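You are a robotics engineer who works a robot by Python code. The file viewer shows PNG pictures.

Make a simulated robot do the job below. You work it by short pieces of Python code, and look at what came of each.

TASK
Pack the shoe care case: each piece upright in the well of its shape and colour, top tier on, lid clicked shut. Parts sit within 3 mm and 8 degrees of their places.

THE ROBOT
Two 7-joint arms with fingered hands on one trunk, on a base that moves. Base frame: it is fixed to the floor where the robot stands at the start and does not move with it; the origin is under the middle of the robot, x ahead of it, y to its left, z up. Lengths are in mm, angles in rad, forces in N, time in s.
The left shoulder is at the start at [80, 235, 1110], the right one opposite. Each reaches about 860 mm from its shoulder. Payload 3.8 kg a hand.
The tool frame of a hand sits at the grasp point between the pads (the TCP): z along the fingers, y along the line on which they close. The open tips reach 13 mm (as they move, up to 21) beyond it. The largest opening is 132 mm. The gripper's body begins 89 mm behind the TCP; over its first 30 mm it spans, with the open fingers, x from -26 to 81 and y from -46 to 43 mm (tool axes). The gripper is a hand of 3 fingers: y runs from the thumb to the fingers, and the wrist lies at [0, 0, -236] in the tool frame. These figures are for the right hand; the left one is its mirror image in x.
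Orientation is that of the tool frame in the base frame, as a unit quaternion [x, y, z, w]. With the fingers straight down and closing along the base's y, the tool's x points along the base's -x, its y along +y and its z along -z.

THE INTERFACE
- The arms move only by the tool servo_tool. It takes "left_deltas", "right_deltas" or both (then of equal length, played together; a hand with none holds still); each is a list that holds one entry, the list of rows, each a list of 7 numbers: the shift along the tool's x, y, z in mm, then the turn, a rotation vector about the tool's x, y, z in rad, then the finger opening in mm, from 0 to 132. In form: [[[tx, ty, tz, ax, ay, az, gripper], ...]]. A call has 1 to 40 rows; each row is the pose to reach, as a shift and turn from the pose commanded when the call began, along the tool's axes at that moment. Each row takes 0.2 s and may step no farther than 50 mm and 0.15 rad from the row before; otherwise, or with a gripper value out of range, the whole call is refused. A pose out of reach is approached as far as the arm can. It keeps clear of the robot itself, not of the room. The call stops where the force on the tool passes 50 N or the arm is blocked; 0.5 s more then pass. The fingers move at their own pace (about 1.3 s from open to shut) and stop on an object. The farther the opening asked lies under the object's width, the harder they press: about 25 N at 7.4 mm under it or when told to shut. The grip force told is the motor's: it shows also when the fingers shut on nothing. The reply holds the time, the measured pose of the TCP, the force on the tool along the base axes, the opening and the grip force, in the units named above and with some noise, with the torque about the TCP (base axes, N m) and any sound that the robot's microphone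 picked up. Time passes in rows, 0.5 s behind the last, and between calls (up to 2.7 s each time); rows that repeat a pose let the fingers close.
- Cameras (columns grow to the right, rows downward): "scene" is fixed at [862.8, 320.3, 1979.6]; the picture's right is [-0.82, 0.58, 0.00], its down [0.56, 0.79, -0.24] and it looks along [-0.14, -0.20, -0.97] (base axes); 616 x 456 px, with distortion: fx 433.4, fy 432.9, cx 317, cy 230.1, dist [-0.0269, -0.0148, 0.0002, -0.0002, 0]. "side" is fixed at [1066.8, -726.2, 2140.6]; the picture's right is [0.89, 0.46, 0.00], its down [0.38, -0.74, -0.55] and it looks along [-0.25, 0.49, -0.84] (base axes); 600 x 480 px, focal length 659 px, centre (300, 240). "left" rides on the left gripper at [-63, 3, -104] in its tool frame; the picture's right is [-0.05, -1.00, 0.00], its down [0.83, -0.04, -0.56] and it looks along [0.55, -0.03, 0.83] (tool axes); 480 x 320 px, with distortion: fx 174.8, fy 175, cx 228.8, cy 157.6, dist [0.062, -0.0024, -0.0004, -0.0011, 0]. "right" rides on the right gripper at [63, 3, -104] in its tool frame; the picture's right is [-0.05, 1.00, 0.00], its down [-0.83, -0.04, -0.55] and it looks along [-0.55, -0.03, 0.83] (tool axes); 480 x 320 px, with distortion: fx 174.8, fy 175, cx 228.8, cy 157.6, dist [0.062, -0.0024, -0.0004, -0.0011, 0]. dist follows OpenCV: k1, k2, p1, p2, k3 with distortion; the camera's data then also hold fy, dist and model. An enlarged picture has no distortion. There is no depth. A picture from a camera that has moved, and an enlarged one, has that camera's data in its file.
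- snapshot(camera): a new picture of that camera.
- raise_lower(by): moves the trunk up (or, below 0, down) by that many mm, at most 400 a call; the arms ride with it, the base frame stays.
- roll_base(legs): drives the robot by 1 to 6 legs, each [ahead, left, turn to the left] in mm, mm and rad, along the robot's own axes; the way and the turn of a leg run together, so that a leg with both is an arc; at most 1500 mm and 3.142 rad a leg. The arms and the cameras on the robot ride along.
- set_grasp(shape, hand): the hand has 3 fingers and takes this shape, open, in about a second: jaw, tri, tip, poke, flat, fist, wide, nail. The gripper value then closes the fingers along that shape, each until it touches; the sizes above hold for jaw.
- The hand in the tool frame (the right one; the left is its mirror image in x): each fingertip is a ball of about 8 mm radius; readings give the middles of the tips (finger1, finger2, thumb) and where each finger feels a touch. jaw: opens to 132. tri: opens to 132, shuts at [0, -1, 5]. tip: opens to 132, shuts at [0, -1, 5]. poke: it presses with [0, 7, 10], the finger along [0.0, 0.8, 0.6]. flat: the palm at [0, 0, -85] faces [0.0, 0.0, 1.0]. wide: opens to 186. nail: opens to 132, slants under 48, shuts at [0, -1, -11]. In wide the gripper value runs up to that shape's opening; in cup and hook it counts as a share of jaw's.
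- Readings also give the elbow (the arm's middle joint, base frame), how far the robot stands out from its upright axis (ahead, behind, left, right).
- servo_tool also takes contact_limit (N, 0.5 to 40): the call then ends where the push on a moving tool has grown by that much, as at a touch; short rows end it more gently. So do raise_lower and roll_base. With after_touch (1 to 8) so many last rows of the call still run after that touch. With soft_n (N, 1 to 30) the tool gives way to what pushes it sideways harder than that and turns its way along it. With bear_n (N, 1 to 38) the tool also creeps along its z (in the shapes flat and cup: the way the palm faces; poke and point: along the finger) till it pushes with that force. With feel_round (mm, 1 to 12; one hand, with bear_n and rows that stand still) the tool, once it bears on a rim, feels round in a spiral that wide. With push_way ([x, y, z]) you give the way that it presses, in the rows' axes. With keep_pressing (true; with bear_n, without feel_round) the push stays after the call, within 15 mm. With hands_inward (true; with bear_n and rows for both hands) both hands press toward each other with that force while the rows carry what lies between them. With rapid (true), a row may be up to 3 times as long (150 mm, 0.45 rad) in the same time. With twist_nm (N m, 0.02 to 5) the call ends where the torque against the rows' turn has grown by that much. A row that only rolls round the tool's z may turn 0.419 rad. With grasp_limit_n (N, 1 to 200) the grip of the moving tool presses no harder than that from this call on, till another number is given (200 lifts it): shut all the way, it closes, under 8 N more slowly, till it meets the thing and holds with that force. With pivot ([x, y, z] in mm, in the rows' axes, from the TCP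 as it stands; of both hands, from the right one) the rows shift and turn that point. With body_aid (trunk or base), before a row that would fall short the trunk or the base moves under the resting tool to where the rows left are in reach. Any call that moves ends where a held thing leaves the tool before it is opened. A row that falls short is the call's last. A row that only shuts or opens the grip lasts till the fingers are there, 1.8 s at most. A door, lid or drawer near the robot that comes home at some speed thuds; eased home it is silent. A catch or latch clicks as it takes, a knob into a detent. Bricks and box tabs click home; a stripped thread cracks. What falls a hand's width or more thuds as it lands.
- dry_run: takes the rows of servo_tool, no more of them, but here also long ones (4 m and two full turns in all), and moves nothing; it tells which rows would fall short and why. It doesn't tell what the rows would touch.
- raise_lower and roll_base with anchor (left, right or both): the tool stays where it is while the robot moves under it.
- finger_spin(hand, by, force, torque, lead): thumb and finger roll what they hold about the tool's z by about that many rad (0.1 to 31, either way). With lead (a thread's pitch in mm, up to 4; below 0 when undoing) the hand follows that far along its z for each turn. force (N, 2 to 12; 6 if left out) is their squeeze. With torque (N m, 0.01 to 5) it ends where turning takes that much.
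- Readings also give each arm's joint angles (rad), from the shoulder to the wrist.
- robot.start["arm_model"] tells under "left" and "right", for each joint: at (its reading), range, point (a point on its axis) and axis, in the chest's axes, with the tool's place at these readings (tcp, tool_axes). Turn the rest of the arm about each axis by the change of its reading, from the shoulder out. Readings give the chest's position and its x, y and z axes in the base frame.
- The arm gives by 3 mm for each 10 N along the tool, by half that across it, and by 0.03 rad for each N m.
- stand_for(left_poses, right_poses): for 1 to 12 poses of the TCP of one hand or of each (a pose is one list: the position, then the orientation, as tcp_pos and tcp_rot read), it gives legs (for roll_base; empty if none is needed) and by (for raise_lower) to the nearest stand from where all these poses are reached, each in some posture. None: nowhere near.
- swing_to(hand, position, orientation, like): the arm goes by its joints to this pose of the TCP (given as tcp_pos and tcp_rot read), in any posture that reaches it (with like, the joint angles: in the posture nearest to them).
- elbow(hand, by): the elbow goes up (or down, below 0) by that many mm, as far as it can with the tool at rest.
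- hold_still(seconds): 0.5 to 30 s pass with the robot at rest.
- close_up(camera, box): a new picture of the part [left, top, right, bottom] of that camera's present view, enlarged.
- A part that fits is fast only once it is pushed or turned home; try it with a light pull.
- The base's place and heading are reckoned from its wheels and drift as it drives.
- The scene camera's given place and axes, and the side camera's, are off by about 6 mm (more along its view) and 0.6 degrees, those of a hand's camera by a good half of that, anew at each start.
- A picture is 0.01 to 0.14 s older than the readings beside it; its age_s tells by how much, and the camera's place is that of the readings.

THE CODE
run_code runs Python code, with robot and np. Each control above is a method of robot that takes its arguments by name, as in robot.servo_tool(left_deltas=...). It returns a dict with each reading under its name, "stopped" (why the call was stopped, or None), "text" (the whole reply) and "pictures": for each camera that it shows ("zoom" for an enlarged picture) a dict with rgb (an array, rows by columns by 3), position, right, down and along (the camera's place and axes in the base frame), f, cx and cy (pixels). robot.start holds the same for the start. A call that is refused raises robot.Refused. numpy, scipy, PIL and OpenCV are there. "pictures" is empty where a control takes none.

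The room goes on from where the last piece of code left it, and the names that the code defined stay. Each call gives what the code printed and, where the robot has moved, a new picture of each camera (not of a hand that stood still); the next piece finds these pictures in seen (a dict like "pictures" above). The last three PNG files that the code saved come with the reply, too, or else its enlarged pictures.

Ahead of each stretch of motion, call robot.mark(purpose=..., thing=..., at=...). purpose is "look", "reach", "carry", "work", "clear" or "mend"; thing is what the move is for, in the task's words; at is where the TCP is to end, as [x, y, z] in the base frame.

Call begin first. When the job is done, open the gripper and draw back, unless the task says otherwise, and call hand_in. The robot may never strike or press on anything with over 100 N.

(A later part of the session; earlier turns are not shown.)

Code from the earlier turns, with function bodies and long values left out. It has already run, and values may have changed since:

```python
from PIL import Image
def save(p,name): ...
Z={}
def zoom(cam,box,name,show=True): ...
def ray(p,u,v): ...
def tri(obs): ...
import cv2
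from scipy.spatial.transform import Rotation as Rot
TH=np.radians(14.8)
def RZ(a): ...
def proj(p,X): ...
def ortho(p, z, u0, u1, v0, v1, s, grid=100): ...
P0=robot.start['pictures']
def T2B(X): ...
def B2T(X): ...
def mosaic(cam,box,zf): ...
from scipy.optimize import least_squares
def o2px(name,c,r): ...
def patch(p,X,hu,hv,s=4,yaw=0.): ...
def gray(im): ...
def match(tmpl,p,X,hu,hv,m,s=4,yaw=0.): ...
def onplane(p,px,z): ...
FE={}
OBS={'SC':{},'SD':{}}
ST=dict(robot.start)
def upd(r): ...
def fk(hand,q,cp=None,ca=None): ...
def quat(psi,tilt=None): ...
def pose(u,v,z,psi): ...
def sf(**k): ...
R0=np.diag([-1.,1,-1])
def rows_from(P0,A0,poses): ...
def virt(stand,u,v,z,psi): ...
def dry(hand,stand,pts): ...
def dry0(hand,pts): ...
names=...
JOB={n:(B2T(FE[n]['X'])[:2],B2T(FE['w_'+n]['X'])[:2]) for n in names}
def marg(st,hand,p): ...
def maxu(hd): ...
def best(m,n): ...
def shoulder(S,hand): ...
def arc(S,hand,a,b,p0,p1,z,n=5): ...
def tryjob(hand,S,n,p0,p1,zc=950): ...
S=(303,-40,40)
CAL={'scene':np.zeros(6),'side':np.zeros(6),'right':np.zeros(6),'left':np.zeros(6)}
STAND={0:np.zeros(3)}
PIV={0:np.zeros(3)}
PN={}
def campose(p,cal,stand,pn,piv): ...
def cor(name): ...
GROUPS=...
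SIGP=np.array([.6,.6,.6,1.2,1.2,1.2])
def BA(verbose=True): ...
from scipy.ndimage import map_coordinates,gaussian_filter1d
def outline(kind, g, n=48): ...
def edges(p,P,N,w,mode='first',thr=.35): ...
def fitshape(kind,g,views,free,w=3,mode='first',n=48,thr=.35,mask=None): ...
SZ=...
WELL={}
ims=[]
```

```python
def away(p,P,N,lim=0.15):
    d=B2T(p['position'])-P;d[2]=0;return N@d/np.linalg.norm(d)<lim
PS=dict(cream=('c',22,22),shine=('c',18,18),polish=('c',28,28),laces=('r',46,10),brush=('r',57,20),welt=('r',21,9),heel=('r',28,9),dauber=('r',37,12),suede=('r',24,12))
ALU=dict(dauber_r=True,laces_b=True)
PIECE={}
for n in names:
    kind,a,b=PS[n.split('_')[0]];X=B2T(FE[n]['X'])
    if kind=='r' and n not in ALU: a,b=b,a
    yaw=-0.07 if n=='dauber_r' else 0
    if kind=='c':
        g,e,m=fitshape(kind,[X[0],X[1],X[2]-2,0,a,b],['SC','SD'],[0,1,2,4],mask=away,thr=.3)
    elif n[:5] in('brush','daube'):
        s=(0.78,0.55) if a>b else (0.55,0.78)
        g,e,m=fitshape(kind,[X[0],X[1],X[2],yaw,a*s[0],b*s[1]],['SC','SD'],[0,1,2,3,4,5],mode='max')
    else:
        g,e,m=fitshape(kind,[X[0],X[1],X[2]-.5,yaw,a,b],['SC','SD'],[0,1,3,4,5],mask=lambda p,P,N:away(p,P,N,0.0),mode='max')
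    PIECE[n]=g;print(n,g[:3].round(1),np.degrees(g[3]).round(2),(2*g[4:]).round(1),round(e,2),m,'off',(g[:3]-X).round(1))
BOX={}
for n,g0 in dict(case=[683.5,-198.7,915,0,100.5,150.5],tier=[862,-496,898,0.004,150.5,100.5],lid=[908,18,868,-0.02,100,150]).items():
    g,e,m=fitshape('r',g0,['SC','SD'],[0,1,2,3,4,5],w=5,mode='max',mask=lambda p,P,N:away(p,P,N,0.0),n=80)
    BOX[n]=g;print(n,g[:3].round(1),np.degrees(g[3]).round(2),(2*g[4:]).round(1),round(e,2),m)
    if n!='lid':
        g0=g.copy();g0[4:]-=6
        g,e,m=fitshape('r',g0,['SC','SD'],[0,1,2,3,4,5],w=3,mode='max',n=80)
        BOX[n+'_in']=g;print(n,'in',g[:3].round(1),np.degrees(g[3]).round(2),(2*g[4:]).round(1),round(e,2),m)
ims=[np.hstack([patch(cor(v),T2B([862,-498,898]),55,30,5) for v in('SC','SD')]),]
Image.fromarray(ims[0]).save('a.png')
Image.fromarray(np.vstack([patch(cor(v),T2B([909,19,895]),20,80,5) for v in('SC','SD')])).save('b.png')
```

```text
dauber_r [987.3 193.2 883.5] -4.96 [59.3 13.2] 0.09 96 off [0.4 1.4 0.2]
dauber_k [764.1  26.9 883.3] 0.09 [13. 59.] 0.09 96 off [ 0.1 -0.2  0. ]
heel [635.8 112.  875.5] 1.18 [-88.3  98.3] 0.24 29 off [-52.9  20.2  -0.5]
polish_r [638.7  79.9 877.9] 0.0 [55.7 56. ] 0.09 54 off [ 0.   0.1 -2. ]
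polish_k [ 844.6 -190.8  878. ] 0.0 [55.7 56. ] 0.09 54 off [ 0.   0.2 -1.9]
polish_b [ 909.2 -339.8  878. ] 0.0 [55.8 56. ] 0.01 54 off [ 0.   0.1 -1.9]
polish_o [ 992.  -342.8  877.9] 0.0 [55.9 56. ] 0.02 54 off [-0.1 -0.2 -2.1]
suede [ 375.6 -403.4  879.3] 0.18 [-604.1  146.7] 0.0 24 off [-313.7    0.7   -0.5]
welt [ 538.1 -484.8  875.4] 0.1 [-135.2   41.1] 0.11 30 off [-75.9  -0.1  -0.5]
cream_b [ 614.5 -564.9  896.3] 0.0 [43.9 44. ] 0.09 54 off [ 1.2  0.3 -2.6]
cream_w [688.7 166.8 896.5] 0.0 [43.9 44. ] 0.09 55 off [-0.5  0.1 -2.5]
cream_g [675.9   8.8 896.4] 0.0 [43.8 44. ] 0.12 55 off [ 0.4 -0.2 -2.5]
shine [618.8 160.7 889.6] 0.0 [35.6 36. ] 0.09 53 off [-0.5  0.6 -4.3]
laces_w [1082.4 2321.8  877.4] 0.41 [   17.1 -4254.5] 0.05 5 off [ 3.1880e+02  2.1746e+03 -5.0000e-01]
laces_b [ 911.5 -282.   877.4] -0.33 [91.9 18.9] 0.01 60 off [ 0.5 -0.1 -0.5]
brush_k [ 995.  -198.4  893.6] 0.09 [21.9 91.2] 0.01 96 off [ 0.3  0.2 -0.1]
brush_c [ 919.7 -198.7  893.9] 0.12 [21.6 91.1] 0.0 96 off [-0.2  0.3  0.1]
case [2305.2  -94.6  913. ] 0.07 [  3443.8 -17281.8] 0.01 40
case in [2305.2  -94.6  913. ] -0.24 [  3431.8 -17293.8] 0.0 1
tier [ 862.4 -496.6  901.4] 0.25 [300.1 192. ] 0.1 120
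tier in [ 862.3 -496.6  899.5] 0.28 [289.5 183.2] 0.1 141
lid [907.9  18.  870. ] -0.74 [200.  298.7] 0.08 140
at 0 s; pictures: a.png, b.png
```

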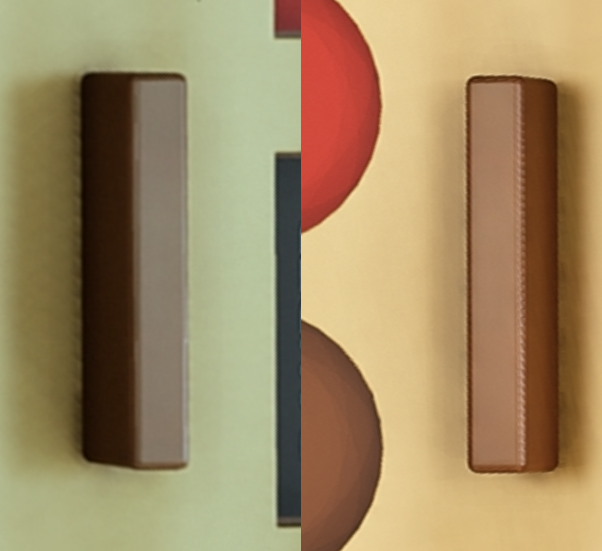

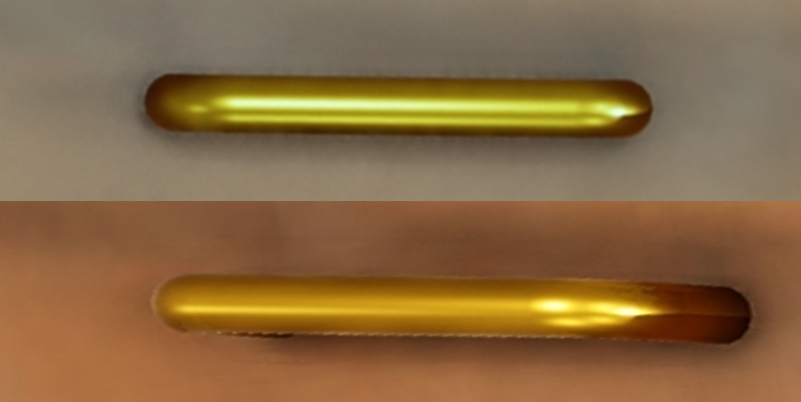

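```python
for n in('heel','suede','welt','laces_w','laces_b'):
    kind,a,b=PS[n.split('_')[0]];X=B2T(FE[n]['X'])
    if n not in ALU: a,b=b,a
    g,e,m=fitshape(kind,[X[0],X[1],X[2]-.6,0,a-.2,b-.2],['SC','SD'],[0,1,3],w=2,mask=lambda p,P,N:away(p,P,N,0.5),mode='max')
    PIECE[n]=g;print(n,g[:3].round(1),np.degrees(g[3]).round(2),(2*g[4:]).round(1),round(e,2),m,'off',(g[:3]-X).round(1))
def cross(im,s=None):
    im=im.copy();h,w=im.shape[:2];im[h//2,::3]=(255,0,255);im[::3,w//2]=(255,0,255);return im
def corners(g,views,r=16,s=7):
    return np.vstack([np.hstack([cross(patch(cor(v),T2B(np.array(g[:3])+RZ(g[3])@[a*g[4],b*g[5],0]),r,r,s)) for a,b in((1,1),(1,-1),(-1,1),(-1,-1))]) for v in views])
Image.fromarray(corners([683,-198.7,915,0.0013,100,150],['SC','SD'])).save('a.png')
Image.fromarray(corners([862.2,-496.4,898,0.004,150,100],['SC','SD'])).save('b.png')
Image.fromarray(corners([908,18,870,-0.013,100,150],['SC','SD'])).save('c.png')
```

```text
heel [688.8  91.1 875.4] -0.26 [17.6 55.6] 0.27 72 off [ 0.1 -0.7 -0.6]
suede [ 689.4 -404.1  879.2] 0.06 [23.6 47.6] 0.1 72 off [ 0.1 -0.1 -0.6]
welt [ 614.5 -484.7  875.3] 0.34 [17.6 41.6] 0.11 72 off [ 0.5  0.  -0.6]
laces_w [763.9 146.5 877.3] 0.11 [19.6 91.6] 0.1 72 off [ 0.2 -0.7 -0.6]
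laces_b [ 911.5 -281.9  877.3] -0.32 [91.6 19.6] 0.22 72 off [ 0.5  0.1 -0.6]
at 0 s; pictures: a.png, b.png, c.png
```

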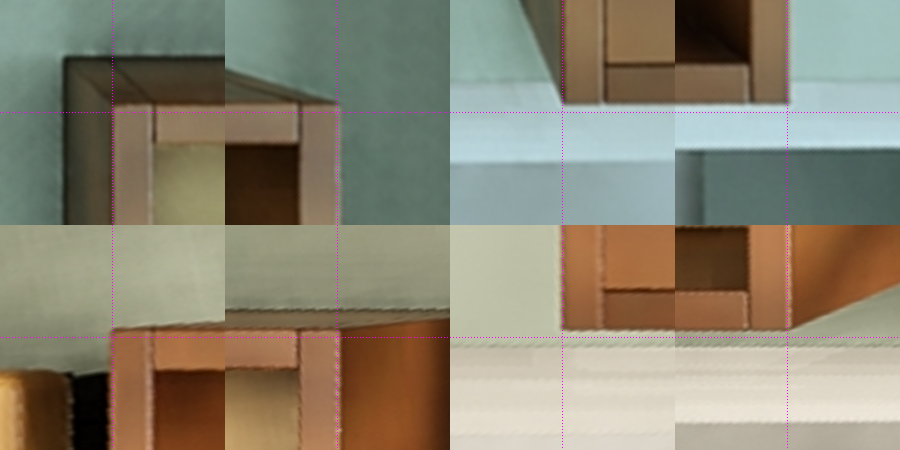

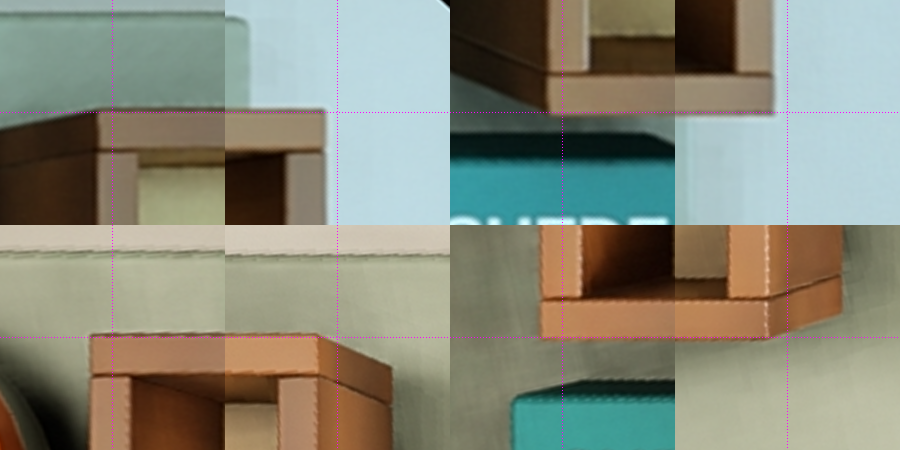

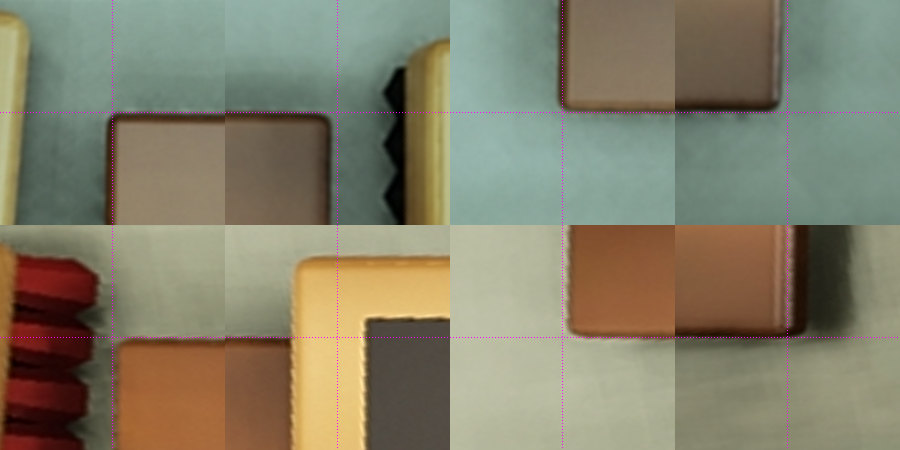

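```python
def undist_ray(p,u,v):
    K=np.array([[p['f'],0,p['cx']],[0,p['fy'],p['cy']],[0,0,1]]);x,y=cv2.undistortPoints(np.array([[[u,v]]],float),K,np.array(p['dist']))[0,0]
    d=p['along']+x*p['right']+y*p['down'];return p['position'],d/np.linalg.norm(d)
for px,z in(((250,82),0),((200,101),0),((320,60),0),((250,172),850)):
    o,d=undist_ray(P0['right'],*px);print(px,B2T(o+d*(z-o[2])/d[2]).round(0))
JOB={n:(PIECE[n][:2].copy(),WELL[n][:2].copy()) for n in names}
JOB['tier']=(np.array([862,-504.]),np.array([674.5,-199.]));JOB['lid']=(np.array([908,18.]),np.array([684,-199.]))
def trychain(S,jobs,zc=965):
    s=np.array(S[:2])+RZ(np.radians(S[2]))[:2,:2]@np.array(ST['right_tcp_pos'][:2])
    for n,p0,p1 in jobs:
        a,b=JOB[n];zp={'tier':930,'lid':985}.get(n,885);z2=max(zc,zp+35)
        if p0 is None: pts=arc(S,'right',s,b,S[2],p1,zc)+[(*b,zp,p1)]
        else:
            pts=arc(S,'right',s,a,S[2],p0,zc)+[(*a,878,p0),(*a,z2,p0)]
            if p1 is not None: pts+=arc(S,'right',a,b,p0,p1,z2)+[(*b,zp,p1),(*b,z2,p1)]
        r=dry('right',S,pts);print(n,p0,p1,r['text'].split('\n')[0][:150])
print('A');trychain((325,180,10),[('laces_w',-90,-90),('laces_w',90,90),('cream_w',-45,-45),('shine',-45,-45),('brush_c',-90,-90),('brush_c',90,90),('dauber_r',-5,None)])
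print('B');trychain((268,-88,15),[('dauber_r',None,0),('welt',-90,0),('suede',0,90),('suede',0,-90),('heel',-90,0),('dauber_k',90,0),('polish_r',0,-140),('polish_k',-90,-140),('polish_b',-140,-140),('polish_o',-200,-220),('polish_o',90,140),
  ('laces_b',0,90),('laces_b',0,-90),('brush_k',-90,-90),('brush_k',90,90),('cream_b',-45,-45),('cream_g',-45,-45),('shine',0,-45),('tier',0,-90),('lid',-90,-90),('lid',90,90)])
```

```text
(250, 82) [ 540. -190.    0.]
(200, 101) [ 552. -535.    0.]
(320, 60) [556. 223.   0.]
(250, 172) [ 559. -282.  850.]
A
laces_w -90 -90 every row is in reach
laces_w 90 90 every row is in reach
cream_w -45 -45 every row is in reach
shine -45 -45 every row is in reach
brush_c -90 -90 right hand would fall short: row 12, 13, 14 (row 12: joint 2 at its end (1 is at the shoulder); short by 10.0 mm and 0.0 rad; another posture of the a
brush_c 90 90 right hand would fall short: row 12, 13, 14 (row 12: joint 2 at its end (1 is at the shoulder); short by 7.0 mm and 0.0 rad; another posture of the ar
dauber_r -5 None every row is in reach
B
dauber_r None 0 every row is in reach
welt -90 0 every row is in reach
suede 0 90 every row is in reach
suede 0 -90 every row is in reach
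heel -90 0 every row is in reach
dauber_k 90 0 every row is in reach
polish_r 0 -140 every row is in reach
polish_k -90 -140 every row is in reach
polish_b -140 -140 every row is in reach
polish_o -200 -220 right hand would fall short: row 5, 6, 7, 8, 9, 10, 11, 12, 13, 14 (row 5: joint 7 at its end (1 is at the shoulder); short by 14.0 mm and 0.942 rad; 
polish_o 90 140 right hand would fall short: row 9, 10, 11, 12, 13, 14 (row 9: joint 7 at its end (1 is at the shoulder); short by 21.0 mm and 0.175 rad; another post
laces_b 0 90 every row is in reach
laces_b 0 -90 every row is in reach
brush_k -90 -90 every row is in reach
brush_k 90 90 every row is in reach
cream_b -45 -45 right hand would fall short: row 5, 6, 7 (row 5: joint 2 at its end (1 is at the shoulder); short by 23.0 mm and 0.052 rad; another posture of the arm
cream_g -45 -45 every row is in reach
shine 0 -45 every row is in reach
tier 0 -90 every row is in reach
lid -90 -90 every row is in reach
lid 90 90 every row is in reach
at 0 s; pictures: scene, side
```

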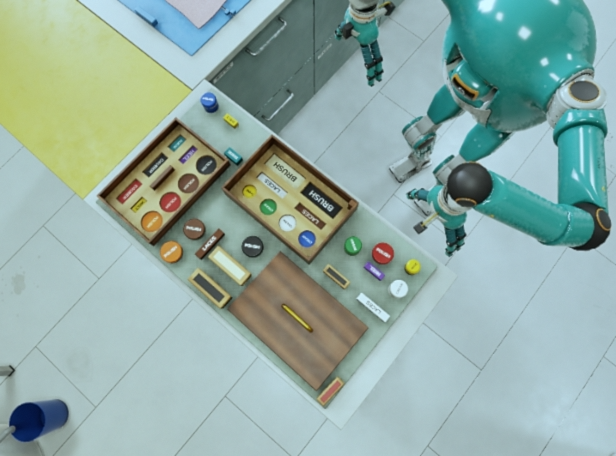

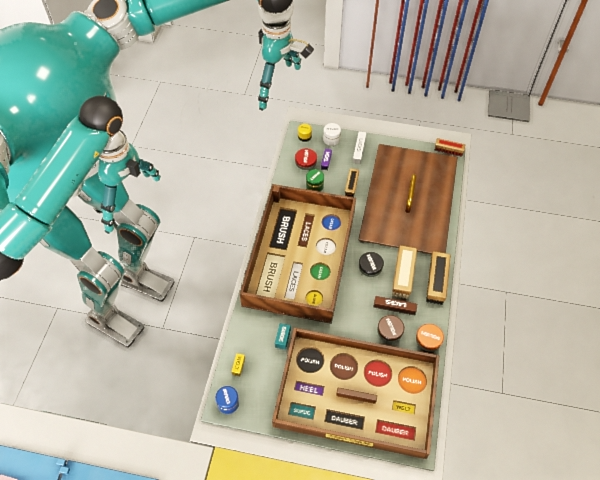

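```python
print('A');trychain((340,200,5),[('laces_w',-90,-90),('cream_w',-45,-45),('shine',-45,-45),('brush_c',-90,-90),('brush_c',90,90),('dauber_r',-5,None)])
print('B');trychain((290,-85,8),[('dauber_r',None,0),('welt',-90,0),('suede',0,90),('heel',-90,0),('dauber_k',90,0),('polish_r',0,-140),('polish_k',-90,-140),('polish_b',-140,-140),('polish_o',0,48),('polish_o',90,130),
  ('laces_b',0,90),('brush_k',-90,-90),('brush_k',90,90),('cream_b',-45,-45),('cream_g',-45,-45),('shine',0,-45),('tier',0,-90),('lid',-90,-90),('lid',90,90)])
```

```text
A
laces_w -90 -90 every row is in reach
cream_w -45 -45 every row is in reach
shine -45 -45 every row is in reach
brush_c -90 -90 every row is in reach
brush_c 90 90 every row is in reach
dauber_r -5 None every row is in reach
B
dauber_r None 0 every row is in reach
welt -90 0 every row is in reach
suede 0 90 every row is in reach
heel -90 0 every row is in reach
dauber_k 90 0 every row is in reach
polish_r 0 -140 every row is in reach
polish_k -90 -140 every row is in reach
polish_b -140 -140 every row is in reach
polish_o 0 48 every row is in reach
polish_o 90 130 right hand would fall short: row 9, 10, 11, 12, 13, 14 (row 9: joint 7 at its end (1 is at the shoulder); short by 15.0 mm and 0.105 rad; another post
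laces_b 0 90 every row is in reach
brush_k -90 -90 every row is in reach
brush_k 90 90 every row is in reach
cream_b -45 -45 every row is in reach
cream_g -45 -45 every row is in reach
shine 0 -45 every row is in reach
tier 0 -90 every row is in reach
lid -90 -90 every row is in reach
lid 90 90 every row is in reach
at 0 s; pictures: scene, side
```

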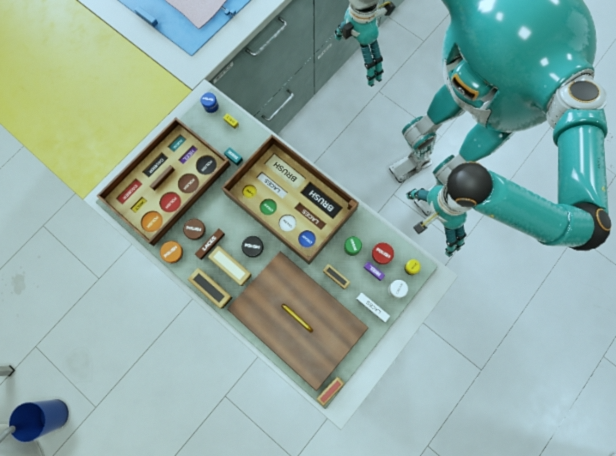

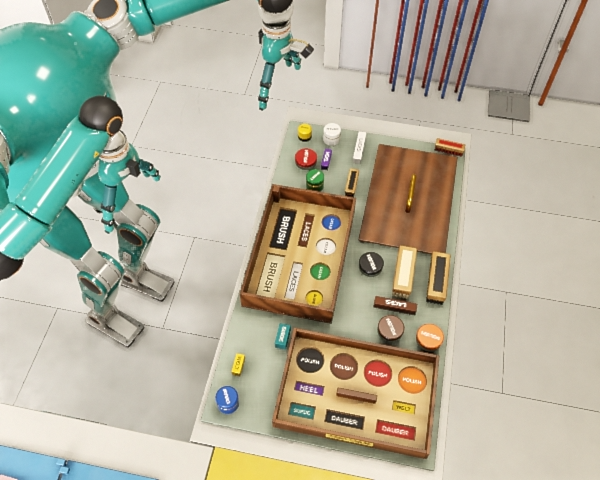

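```python
def leg(cur,goal):
    d=RZ(-cur[2])[:2,:2]@(np.array(goal[:2])-cur[:2]);t=goal[2]-cur[2]
    V=np.eye(2) if abs(t)<1e-6 else np.array([[np.sin(t)/t,-(1-np.cos(t))/t],[(1-np.cos(t))/t,np.sin(t)/t]])
    return [float(x) for x in np.linalg.solve(V,d)]+[float(t)]
Z['R0']=mosaic('right',[0,0,480,320],2.5);Z['R0']['stand']=0
g=T2B([338,200,0]);L=leg(np.zeros(3),[g[0],g[1],TH+np.radians(5)]);print(g,L)
tc=g+RZ(TH+np.radians(5))@[405,-170,1082]
robot.mark(purpose='reach',thing='white laces',at=[float(x) for x in tc])
r=upd(robot.roll_base(legs=[L]));print(r['text'])
```

```text
[275.69715376 279.7053439    0.        ] [321.27759413668133, 229.27915339248102, 0.3455751918948773]
clock: 6.8
left_tcp_pos: [659.8, 580.7, 1082.0]
left_tcp_rot: [-0.123, 0.992, -0.001, 0.0]
left_contact_force: [-0.9, 0.4, 0.5]
left_wrist_torque: [-0.01, -0.01, 0.0]
left_width: 131.8
left_finger_force: 0.0
left_shape: jaw
left_fingertips: [[-12.8, 74.7, 5.1], [12.3, 74.0, 5.5], [0.1, -74.9, 4.0]]
left_joint angles: [1.969, 1.234, -0.93, 1.56, 1.785, -2.011, 2.431]
left_elbow: [424.6, 709.5, 1187.7]
right_tcp_pos: [654.6, 139.1, 1082.8]
right_tcp_rot: [-0.121, 0.993, 0.0, 0.001]
right_contact_force: [0.2, 1.0, 0.1]
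right_wrist_torque: [0.01, -0.06, -0.01]
right_width: 131.8
right_finger_force: 0.0
right_shape: jaw
right_fingertips: [[12.0, 74.5, 5.3], [-11.6, 74.1, 4.4], [-0.5, -75.6, 3.7]]
right_joint angles: [1.97, 1.18, -0.806, 1.976, 1.998, -1.99, -0.188]
right_elbow: [642.8, -128.7, 1185.2]
trunk travel left (down, up): [-400.0, 82.0]
robot x, y, heading: [221.5, 206.9, 0.242]
stands out: [602.0, 280.0, 513.0, 500.0]
chest position: [254.5, 214.6, 1100.4]
chest axes: [[0.8878, 0.2206, -0.4039], [-0.2412, 0.9705, 0.0], [0.392, 0.0974, 0.9148]]
stops so far: 1
stopped in leg 1: the robot was blocked (the scanner: something stands in the base's way); the commanded pose is now the measured one
at 7 s; pictures: scene, right, left, side, 187_zoom.png, 188_zoom.png, 189_zoom.png
```

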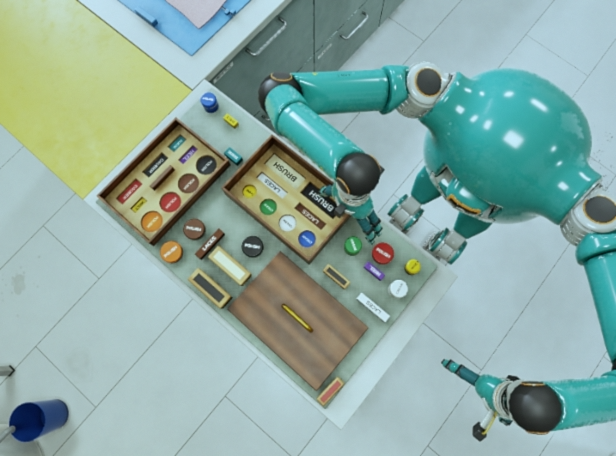

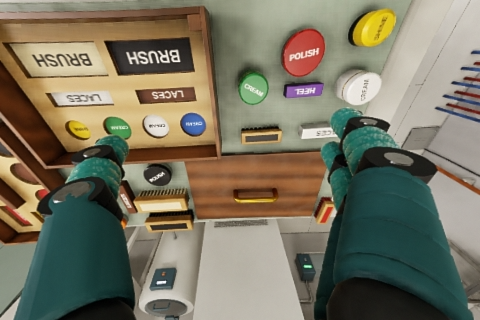

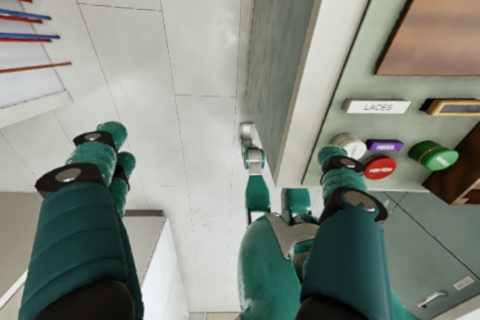

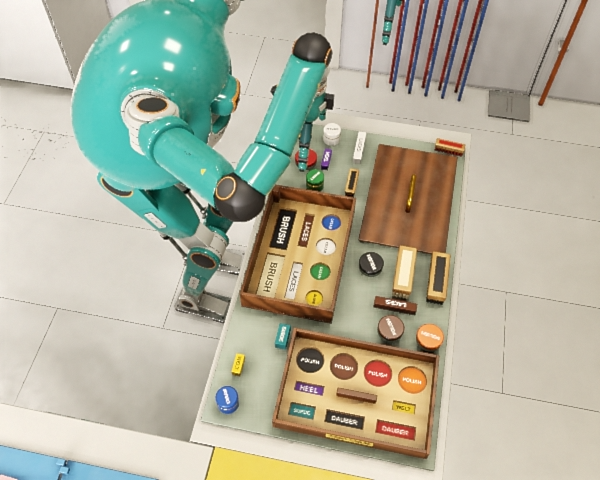

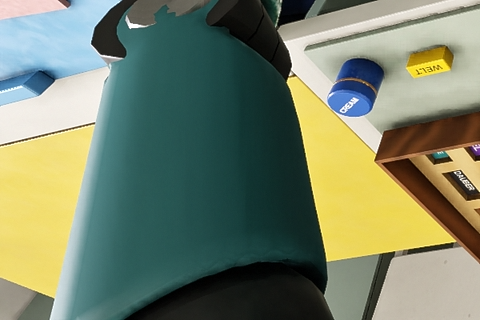

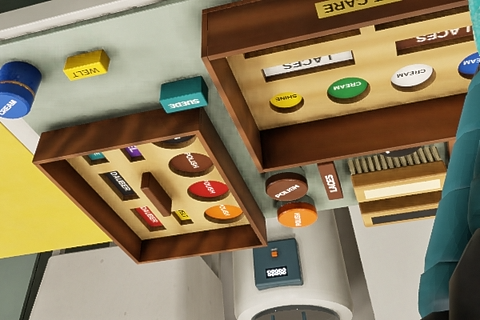

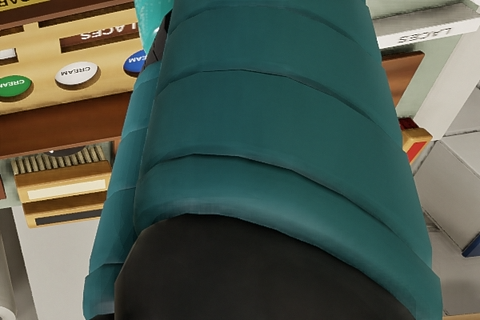

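```python
print(B2T([221.5,206.9,0]),np.degrees(0.242-TH))
def dryT(pts,hand='right'):
    P_=np.array(ST[hand+'_tcp_pos']);A0=Rot.from_quat(ST[hand+'_tcp_rot']).as_matrix()
    r=robot.dry_run(**{hand+'_deltas':[rows_from(P_,A0,[(T2B(p[:3]),RZ(TH+np.radians(p[3]))@R0,60) for p in pts])]})
    return r['text'].split('\n')[0]
for d in(620,640,660,680,700,720,750,780,820):
    print(d,dryT([(343+d,-93,880,0)])[:260])
sf(right_poses=[pose(987,193,885,-5)])
sf(right_poses=[pose(987,193,885,-5),pose(948,-552,885,0)])
sf(right_poses=[pose(995,-198,885,-90),pose(630,-137,885,-90),pose(948,-552,885,0),pose(614,-485,885,-90)])
```

```text
[267.00310789 143.45452372   0.        ] -0.9344213578340801
620 every row is in reach
640 right hand would fall short: row 1 (row 1: the arm is stretched; short by 21.0 mm and 0.0 rad; no clear posture reaches the last pose from here; it does with the base 100.0 mm ahead and 0.0 to the left; it does with the tool turned by [0.07, -0.262, 0.0] rad a
660 right hand would fall short: row 1 (row 1: the arm is stretched; short by 45.0 mm and 0.0 rad; no clear posture reaches the last pose from here; it does with the base 100.0 mm ahead and 0.0 to the left; it does with the tool turned by [0.14, -0.506, 0.0] rad a
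680 right hand would fall short: row 1 (row 1: the arm is stretched; short by 68.0 mm and 0.0 rad; no clear posture reaches the last pose from here; it does with the base 100.0 mm ahead and 0.0 to the left and the trunk moved by -150.0; it does with the tool turne
700 right hand would fall short: row 1 (row 1: the arm is stretched; short by 92.0 mm and 0.0 rad; no clear posture reaches the last pose from here; it does with the base 200.0 mm ahead and 0.0 to the left; with body_aid the robot looks for a place from which the 
720 right hand would fall short: row 1 (row 1: the arm is stretched; short by 111.0 mm and 0.0 rad; no clear posture reaches the last pose from here; it does with the base 200.0 mm ahead and 0.0 to the left; with body_aid the robot looks for a place from which the
750 right hand would fall short: row 1 (row 1: the arm is stretched; short by 145.0 mm and 0.0 rad; no clear posture reaches the last pose from here; it does with the base 200.0 mm ahead and 0.0 to the left; with body_aid the robot looks for a place from which the
780 right hand would fall short: row 1 (row 1: the arm is stretched; short by 179.0 mm and 0.0 rad; no clear posture reaches the last pose from here; it does with the base 200.0 mm ahead and 0.0 to the left and the trunk moved by -150.0; with body_aid the robot lo
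820 right hand would fall short: row 1 (row 1: the arm is stretched; short by 219.0 mm and 0.0 rad; no clear posture reaches the last pose from here; it does with the base 300.0 mm ahead and 0.0 to the left; with body_aid the robot looks for a place from which the
legs: [[225.0, 450.0, 0.0]] | by: 0.0
legs: [[1125.0, -150.0, 0.0], [0.0, 0.0, -1.047]] | by: 0.0
legs: [[-75.0, -375.0, 0.0], [0.0, 0.0, 1.047]] | by: 0.0
at 7 s; pictures: scene, side
```

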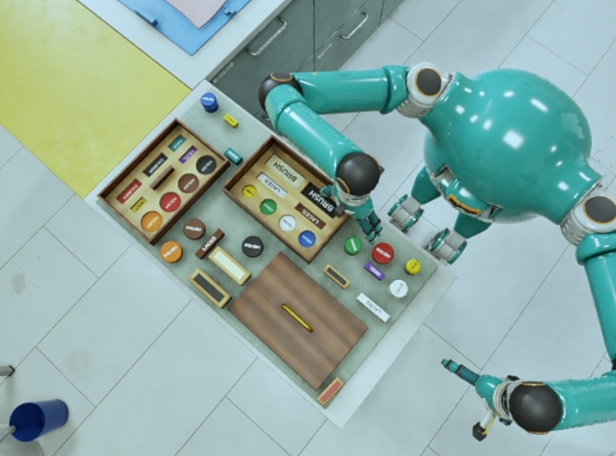

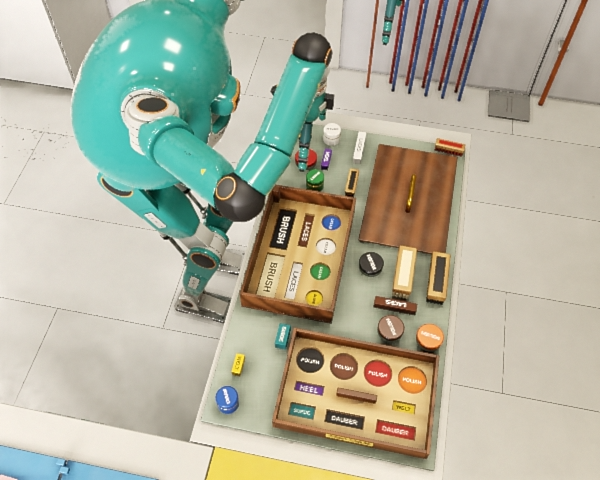

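```python
CUR=1;STAND[1]=np.zeros(3);PIV[1]=np.array([700.,0,0])
GONE=set()   # labels that have moved or are covered
TM={}
def template(k):
    if k not in TM:
        p=cor('SC');X=onplane(p,OBS['SC'][k],FE[k]['X'][2]);TM[k]=patch(p,X,*FE[k]['h'])
    return TM[k]
def visible(p,X,h,lim=72):
    c=X+np.array([[a*h[0],b*h[1],0] for a in(1,-1) for b in(1,-1)])@RZ(TH).T
    if ((c-p['position'])@p['along']).min()<20: return False
    q=proj(p,c);H,W=p['rgb'].shape[:2]
    d=p['position']-X
    return q.min()>3 and q[:,0].max()<W-3 and q[:,1].max()<H-3 and d[2]/np.linalg.norm(d)>np.cos(np.radians(lim))
def register(name,m=5,thr=.8,verbose=True):
    PN.setdefault(name,np.zeros(6));p0=Z[name]
    for it,mm in enumerate((m,2,1.5)):
        p=cor(name);ob={};scs={}
        for k in OBS['SC']:
            if k in GONE or not visible(p,FE[k]['X'],FE[k]['h']): continue
            X,sc=match(template(k),p,FE[k]['X'],*FE[k]['h'],mm)
            if sc>thr: ob[k]=proj(p,X);scs[k]=sc
        ks=list(ob)
        if len(ks)==0: OBS[name]={};print('no labels');return
        px=np.array([ob[k] for k in ks]);X=np.array([FE[k]['X'] for k in ks])
        sg=SIGP*(1 if len(OBS)>4 and m<8 else 10)
        def f(v):
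            C,Rc=campose(p0,CAL[p0['cam']],STAND[p0['stand']],v,PIV[p0['stand']]);Y=(X-C)@Rc
            e=(Y[:,:2]/Y[:,2:]-(px-[p0['cx'],p0['cy']])/p0['f'])*Y[:,2:];d=np.linalg.norm(Y,axis=1,keepdims=True)
            return np.r_[(e/((0.08+0.0004*d)*d/Y[:,2:])).ravel(),v/sg]
        r=least_squares(f,PN[name],loss='soft_l1',f_scale=3);r=least_squares(f,r.x,loss='cauchy',f_scale=3);PN[name]=r.x
        e=np.linalg.norm(r.fun[:-6].reshape(-1,2),axis=1)
    OBS[name]={k:ob[k] for k,x in zip(ks,e) if x<5}
    if verbose: print(name,'labels',len(OBS[name]),'/',len(ks),'rms',np.sqrt(np.mean(e[e<5]**2)).round(2),'pn',PN[name].round(1))
def shoot(name,box=[0,0,480,250],zf=2.5,m=5):
    Z[name]=mosaic('right',box,zf);Z[name]['stand']=CUR;Z[name]['st']=dict(ST)
    register(name,m)
shoot('R1',m=15)
print(list(OBS['R1']),Z['R1']['rgb'].shape,Z['R1']['position'])
register('R0',m=15);print(list(OBS['R0']))
BA()
save(Z['R1'],'a.png')
Image.fromarray(ortho(cor('R1'),870,550,1050,-640,240,1.4,0)).save('b.png')
```

```text
R1 labels 19 / 19 rms 0.38 pn [  4.3   6.1 -16.3   5.3  -0.5   5.4]
['dauber_r', 'dauber_k', 'cream_w', 'heel', 'cream_g', 'polish_r', 'shine', 'brush_k', 'brush_c', 'laces_b', 'polish_k', 'w_cream_b', 'w_cream_w', 'w_cream_g', 'w_shine', 'w_laces_b', 'w_laces_w', 'w_brush_k', 'w_brush_c'] (620, 1148, 3) [ 593.7  126.  1185.7]
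no labels
[]
scene [-4.5 -4.8 -4.7  1.5 -0.3 -6.2] +- [4.  3.9 4.2 0.8 1.3 3.8]
side [ 0.6 -7.1  0.3 -1.1  4.5  2.8] +- [4.1 3.3 5.8 0.5 2.2 3.4]
right [ 0.  -0.8  1.6 -1.2  3.9  2.2] +- [2.5 2.4 2.4 1.5 2.5 3.4]
left [0. 0. 0. 0. 0. 0.] +- [2.5 2.5 2.5 4.  4.  4. ]
stand 0 [0. 0. 0.] +- [0. 0. 0.]
stand 1 [8.3 3.1 4.8] +- [4.6 4.6 5.6]
SC 34 rms 0.27 [] []
SD 34 rms 0.27 [] []
R1 19 rms 0.33 [] [ 0.   0.  -0.1  0.4 -0.   0. ]
at 7 s; pictures: a.png, b.png
```

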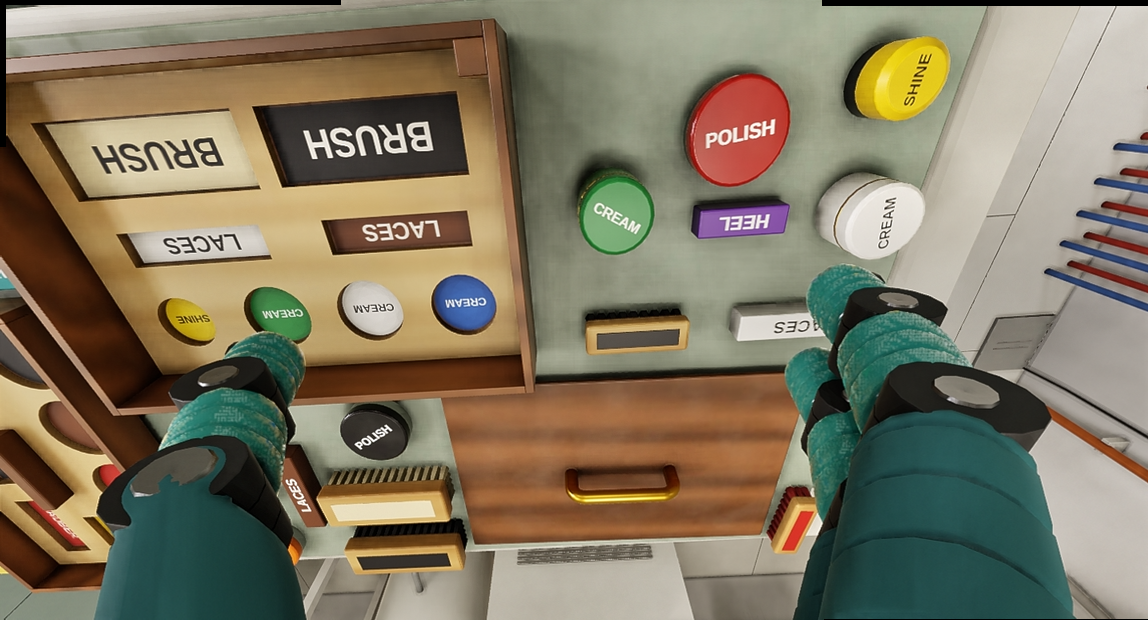

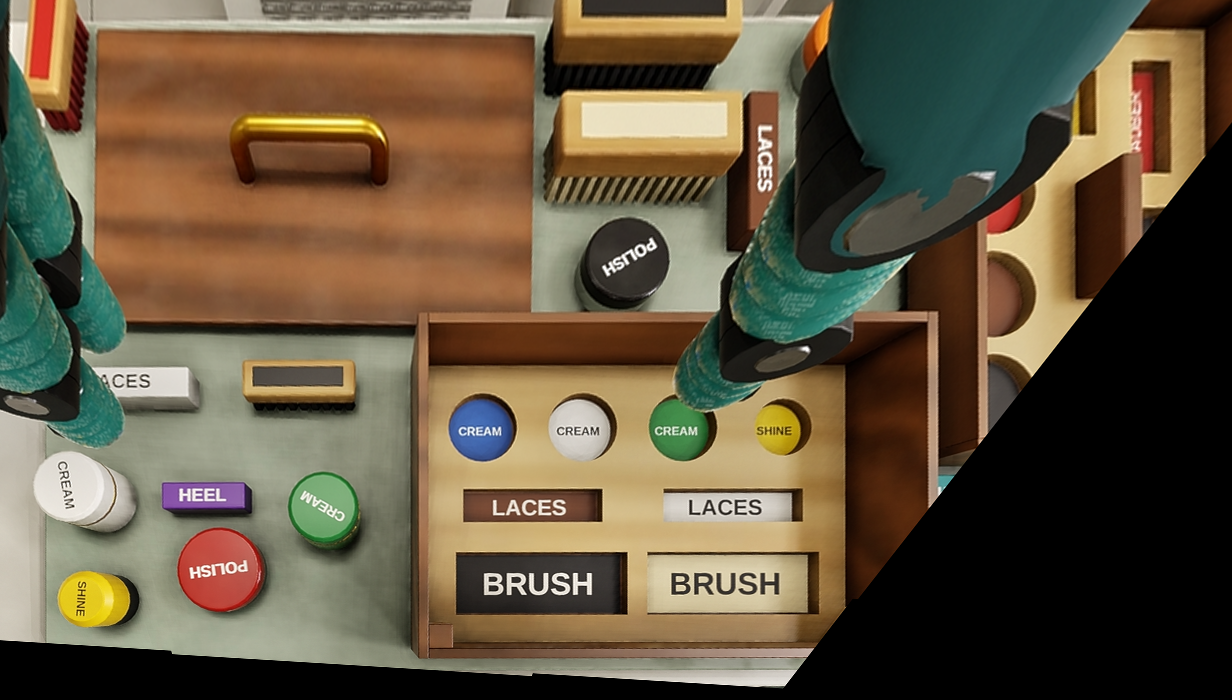

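```python
keep=dict(OBS);OBS={k:keep[k] for k in('SC','SD')};BA(False)
FEM={k:B2T(FE[k]['X']).copy() for k in FE};print(FEM['w_shine'],FEM['dauber_r'])
OBS=keep;BA(False)
def simil():
    global SIM
    A=np.array([FEM[k] for k in FEM]);B=np.array([FE[k]['X'] for k in FEM]);a,b=A.mean(0),B.mean(0)
    U,S_,Vt=np.linalg.svd((B-b).T@(A-a));R=U@np.diag([1,1,np.linalg.det(U@Vt)])@Vt;s=S_.sum()/((A-a)**2).sum()
    SIM=(s,R,b-s*R@a);return s,np.abs((A-a)@R.T*s+b-B).max()
def M2W(X): return np.asarray(X,float)@SIM[1].T*SIM[0]+SIM[2]
def W2M(X): return (np.asarray(X,float)-SIM[2])@SIM[1]/SIM[0]
print(simil(),M2W([700,0,853.8]))
register('R0',m=12);print(list(OBS['R0']))
BA();print(simil(),M2W([700,0,853.8]))
for i,b in enumerate(([60,110,160,177],[310,95,410,175])):
    zoom('right',b,'tip%d'%i)
```

```text
[ 736.37838078 -300.9069144   863.6942232 ] [986.88673536 191.79722523 883.31926209]
(np.float64(0.9891996720687649), np.float64(0.031024580560597315)) [679.62660853 174.76584572 871.59169456]
R0 labels 9 / 9 rms 0.56 pn [10.2  4.3 -2.  -1.8 -0.8  2. ]
['brush_k', 'brush_c', 'laces_b', 'polish_b', 'suede', 'welt', 'cream_b', 'w_cream_w', 'w_cream_g']
scene [-0.5 -8.5 -7.4  1.8 -0.1 -6.2] +- [2.7 2.9 3.9 0.8 1.1 2.7]
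side [-5.5 -7.  -5.3 -1.1  4.3  3. ] +- [3.1 2.4 5.2 0.4 1.6 2.4]
right [ 1.3  0.5  3.9 -0.7  4.5  0.3] +- [2.1 2.3 2.1 1.2 1.9 2.3]
left [0. 0. 0. 0. 0. 0.] +- [2.5 2.5 2.5 4.  4.  4. ]
stand 0 [0. 0. 0.] +- [0. 0. 0.]
stand 1 [-0.5  0.1  2.7] +- [1.7 1.9 2.1]
SC 34 rms 0.28 [] []
SD 34 rms 0.3 [] []
R1 19 rms 0.35 [] [-0.   0.   0.4  0.8 -0.3  0. ]
R0 9 rms 0.62 [] [ 0.2  0.1 -0.6 -0.3  0.4  0.2]
(np.float64(0.9945065425093444), np.float64(0.05921342273859409)) [673.41495471 173.85833961 869.2704119 ]
at 7 s; pictures: tip0.png, tip1.png
```

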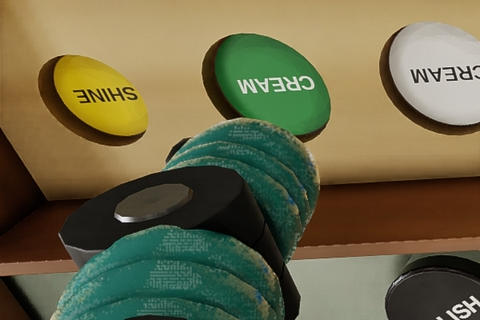

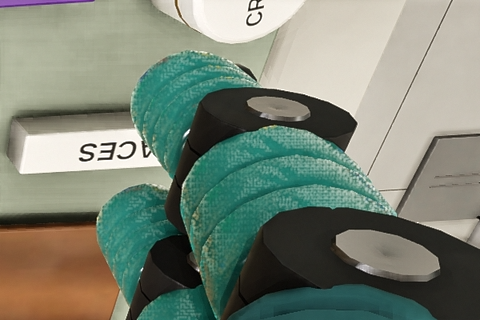

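```python
SIGP=np.array([.8,.8,.8,1.2,1.2,1.2])
_al=np.array([-0.5537,-0.0295,0.8322]);_al/=np.linalg.norm(_al);_r=np.array([-0.0533,0.9986,0.]);_r-=_al*(_r@_al);_r/=np.linalg.norm(_r)
RM=np.array([_r,np.cross(_al,_r),_al]).T;PM=np.array([63,3.4,-104.])
def tool_of(p):
    Rc=np.array([p['right'],p['down'],p['along']],float).T;U,_,Vt=np.linalg.svd(Rc);A=U@Vt@RM.T
    return np.asarray(p['position'])-A@PM,A
def W2R(P,A=None):
    s=STAND[CUR];Rz=RZ(-s[2]/1000);Q=Rz@(np.asarray(P,float)-PIV[CUR]-[s[0],s[1],0])+PIV[CUR]
    return Q if A is None else (Q,Rz@A)
def R2W(P,A=None):
    s=STAND[CUR];Rz=RZ(s[2]/1000);Q=Rz@(np.asarray(P,float)-PIV[CUR])+PIV[CUR]+[s[0],s[1],0]
    return Q if A is None else (Q,Rz@A)
def myaw(): return np.arctan2(SIM[1][1,0],SIM[1][0,0])
def M2R(P,psi): return W2R(M2W(P),RZ(myaw()+np.radians(psi))@R0)
def R2M(P,A):
    P,A=R2W(P,A);B=RZ(-myaw())@A@R0
    return W2M(P),np.degrees(np.arctan2(B[1,0],B[0,0])),np.degrees(A[:2,2]@RZ(myaw())[:2,:2])
def meas(): return np.array(ST['right_tcp_pos']),Rot.from_quat(ST['right_tcp_rot']).as_matrix()
Pa,Aa=tool_of(Z['R1']);Pb,Ab=meas()
CMD=dict(P=(Pa+Pb)/2,A=Rot.from_matrix([Aa,Ab]).mean().as_matrix(),g=132.)
def status(r=None):
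    P,A=meas();M,ps,tl=R2M(P,A)
    print('t',ST['clock'],'M',M.round(1),'psi',round(ps,1),'tilt',tl.round(2),'meas-cmd',(P-CMD['P']).round(1),(Rot.from_matrix(A@CMD['A'].T).as_rotvec()*1000).round(0),
      'w',ST['right_width'],'ff',ST['right_finger_force'],'F',ST['right_contact_force'],'T',ST['right_wrist_torque'],'q',ST['right_joint angles'])
    if r is not None:
        if r['stopped']: print('STOPPED',r['stopped'])
        for l in r['text'].split('\n'):
            if not l.startswith(('clock','left_','right_tcp','right_contact_force:','right_wrist_torque','right_width','right_finger_force','right_shape','right_joint','right_elbow','trunk','robot x','stands','chest','right_fingertips')): print('  |',l)
def check(poses):
    P,A=CMD['P'],CMD['A'];m=0
    for Q,B,g in poses:
        m=max(m,np.linalg.norm(Q-P)/49.5,Rot.from_matrix(A.T@B).magnitude()/0.149);P,A=Q,B
    return m
def run(poses,dry=False,**k):
    rows=rows_from(CMD['P'],CMD['A'],poses)
    if dry:
        t=robot.dry_run(right_deltas=[rows])['text'].split('\n')[0]
        return t
    r=upd(robot.servo_tool(right_deltas=[rows],**k))
    CMD.update(P=poses[-1][0].copy(),A=poses[-1][1].copy(),g=poses[-1][2])
    if r['stopped']:
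        P,A=meas();CMD.update(P=P,A=A)
    status(r);return r
def trap(n,ramp=2.5):
    t=np.linspace(0,n,400);v=np.minimum(1,np.minimum(t,n-t)/min(ramp,n/2));s=np.cumsum(v);s=(s-s[0])/(s[-1]-s[0])
    return lambda x:np.interp(x,t,s)
def rsh():
    x,y,h=ST['robot x, y, heading'];return np.array([x,y])+RZ(h)[:2,:2]@[80,-235.]
def plan(P1,A1,g1,zc,zs0=None,zs1=None,dpsi=None,vmax=44,vup=24,vdn=20,rmin=285,wmax=0.14,gwin=None):
    """reported frame. rise to zc (sideways only once over zs0), travel, come down (sideways done above zs1)"""
    P0_,A0,g0=CMD['P'],CMD['A'],CMD['g'];zc=max(zc,P0_[2],P1[2])
    B=A1@A0.T;dy=np.arctan2(B[1,0],B[0,0])
    if dpsi is not None: dy+=2*np.pi*np.round((np.radians(dpsi)-dy)/(2*np.pi))
    rest=Rot.from_matrix((RZ(dy)@A0).T@A1).as_rotvec()
    c=rsh();ts=np.linspace(0,1,200);L=P0_[:2]+np.outer(ts,P1[:2]-P0_[:2]);d=np.linalg.norm(L-c,axis=1)
    lim=np.minimum(rmin,np.minimum(d[0]+400*ts,d[-1]+400*(1-ts)));need=np.max((lim-d)[1:-1]/np.sin(np.pi*ts[1:-1]))
    if need>0: L=L+(L-c)/d[:,None]*need*np.sin(np.pi*ts)[:,None]
    dist=np.linalg.norm(np.diff(L,axis=0),axis=1).sum()
    for slow in np.arange(1,2,.04):
        nl=max(dist/vmax,abs(dy)/wmax,np.linalg.norm(rest)/wmax,.5)*slow+2.5
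        nu=(zc-P0_[2])/vup+2 if zc-P0_[2]>1 else 1e-3;nd=(zc-P1[2])/vdn+2.5 if zc-P1[2]>1 else 1e-3
        fu,fl,fd=trap(nu,2),trap(nl),trap(nd,2.5)
        tt=np.linspace(0,nu,100);t1=0 if zs0 is None or zs0<=P0_[2] else tt[np.argmax(P0_[2]+(zc-P0_[2])*fu(tt)>=min(zs0,zc-.01))]
        tt=np.linspace(0,nd,100);ov=nd if zs1 is None or zs1<=P1[2] else tt[np.argmax(zc-(zc-P1[2])*fd(tt)<=min(zs1,zc))]
        tb=max(t1+nl-ov,nu-1);T=max(tb+nd,t1+nl);n=int(np.ceil(T));poses=[]
        for t in np.arange(1,n+1)*T/n:
            s=fl(t-t1);z=P0_[2]+(zc-P0_[2])*fu(t)-(zc-P1[2])*fd(t-tb)
            sg=np.clip((t-t1-.1*nl)/(.6*nl),0,1)
            poses.append((np.r_[np.interp(s,ts,L[:,0]),np.interp(s,ts,L[:,1]),z],RZ(dy*s)@A0@Rot.from_rotvec(rest*s).as_matrix(),float(g0+(g1-g0)*sg)))
        poses[-1]=(np.array(P1,float),A1,float(g1))
        if check(poses)<1: break
    return poses
def zR(z): return M2W([800,-200,z])[2]
def mark(p,thing,P): robot.mark(purpose=p,thing=thing,at=[float(x) for x in P])
TOP={n:FEM[n][2] for n in names};MAT=853.7
g=PIECE['laces_w'];P,A=M2R([g[0],g[1],TOP['laces_w']+55],-90)
ps=plan(P,A,36,0,vdn=14);print(len(ps),run(ps,dry=True))
mark('reach','white laces',P);r=run(ps);print(ST['right_fingertips'])
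shoot('R2',m=8);BA();print(simil(),M2W([700,0,853.8]));save(Z['R2'],'a.png')
```

```text
14 every row is in reach
t 10.0 M [763.3 147.6 934.7] psi -90.1 tilt [-0.23  0.11] meas-cmd [-0.8  0.9  1.8] [ 1.  4. -1.] w 35.0 ff 0.0 F [1.0, 0.0, 0.3] T [-0.01, 0.01, 0.02] q [2.155, 0.698, -1.408, 1.555, 1.815, -1.539, 1.306]
  | right joints allow a turn about the tool's z of: [1.745, -4.189]
  | stops so far: 1
[[11.8, 26.3, 6.3], [-11.9, 26.0, 5.7], [-0.4, -26.4, 4.1]]
R2 labels 5 / 5 rms 0.51 pn [-2.6 -5.5  0.8 -0.2  3.9  0.2]
scene [-3.6 -5.6 -9.5  1.7 -0.1 -6. ] +- [2.1 2.  3.6 0.8 1.1 2.7]
side [-2.3 -5.2 -8.2 -1.1  4.7  3. ] +- [2.5 1.9 4.6 0.4 1.6 2.4]
right [ 1.6  3.3  5.9 -0.8  4.2  0.4] +- [1.  1.7 1.9 1.1 1.8 2.3]
left [0. 0. 0. 0. 0. 0.] +- [2.5 2.5 2.5 4.  4.  4. ]
stand 0 [0. 0. 0.] +- [0. 0. 0.]
stand 1 [-0.1 -0.6  3.1] +- [1.7 1.8 2. ]
SC 34 rms 0.29 [] []
SD 34 rms 0.29 [] []
R1 19 rms 0.36 [] [ 0.2  0.3  0.2  1.1 -0.3 -0.2]
R0 9 rms 0.61 [] [ 0.1  0.1 -0.9 -0.2  0.3  0.2]
R2 5 rms 0.42 [] [-0.2 -0.3  0.4 -0.   0.5  0.2]
(np.float64(0.9964788323356346), np.float64(0.06777830705982524)) [677.52437906 174.60033067 868.2745284 ]
at 10 s; pictures: scene, right, side, a.png
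```

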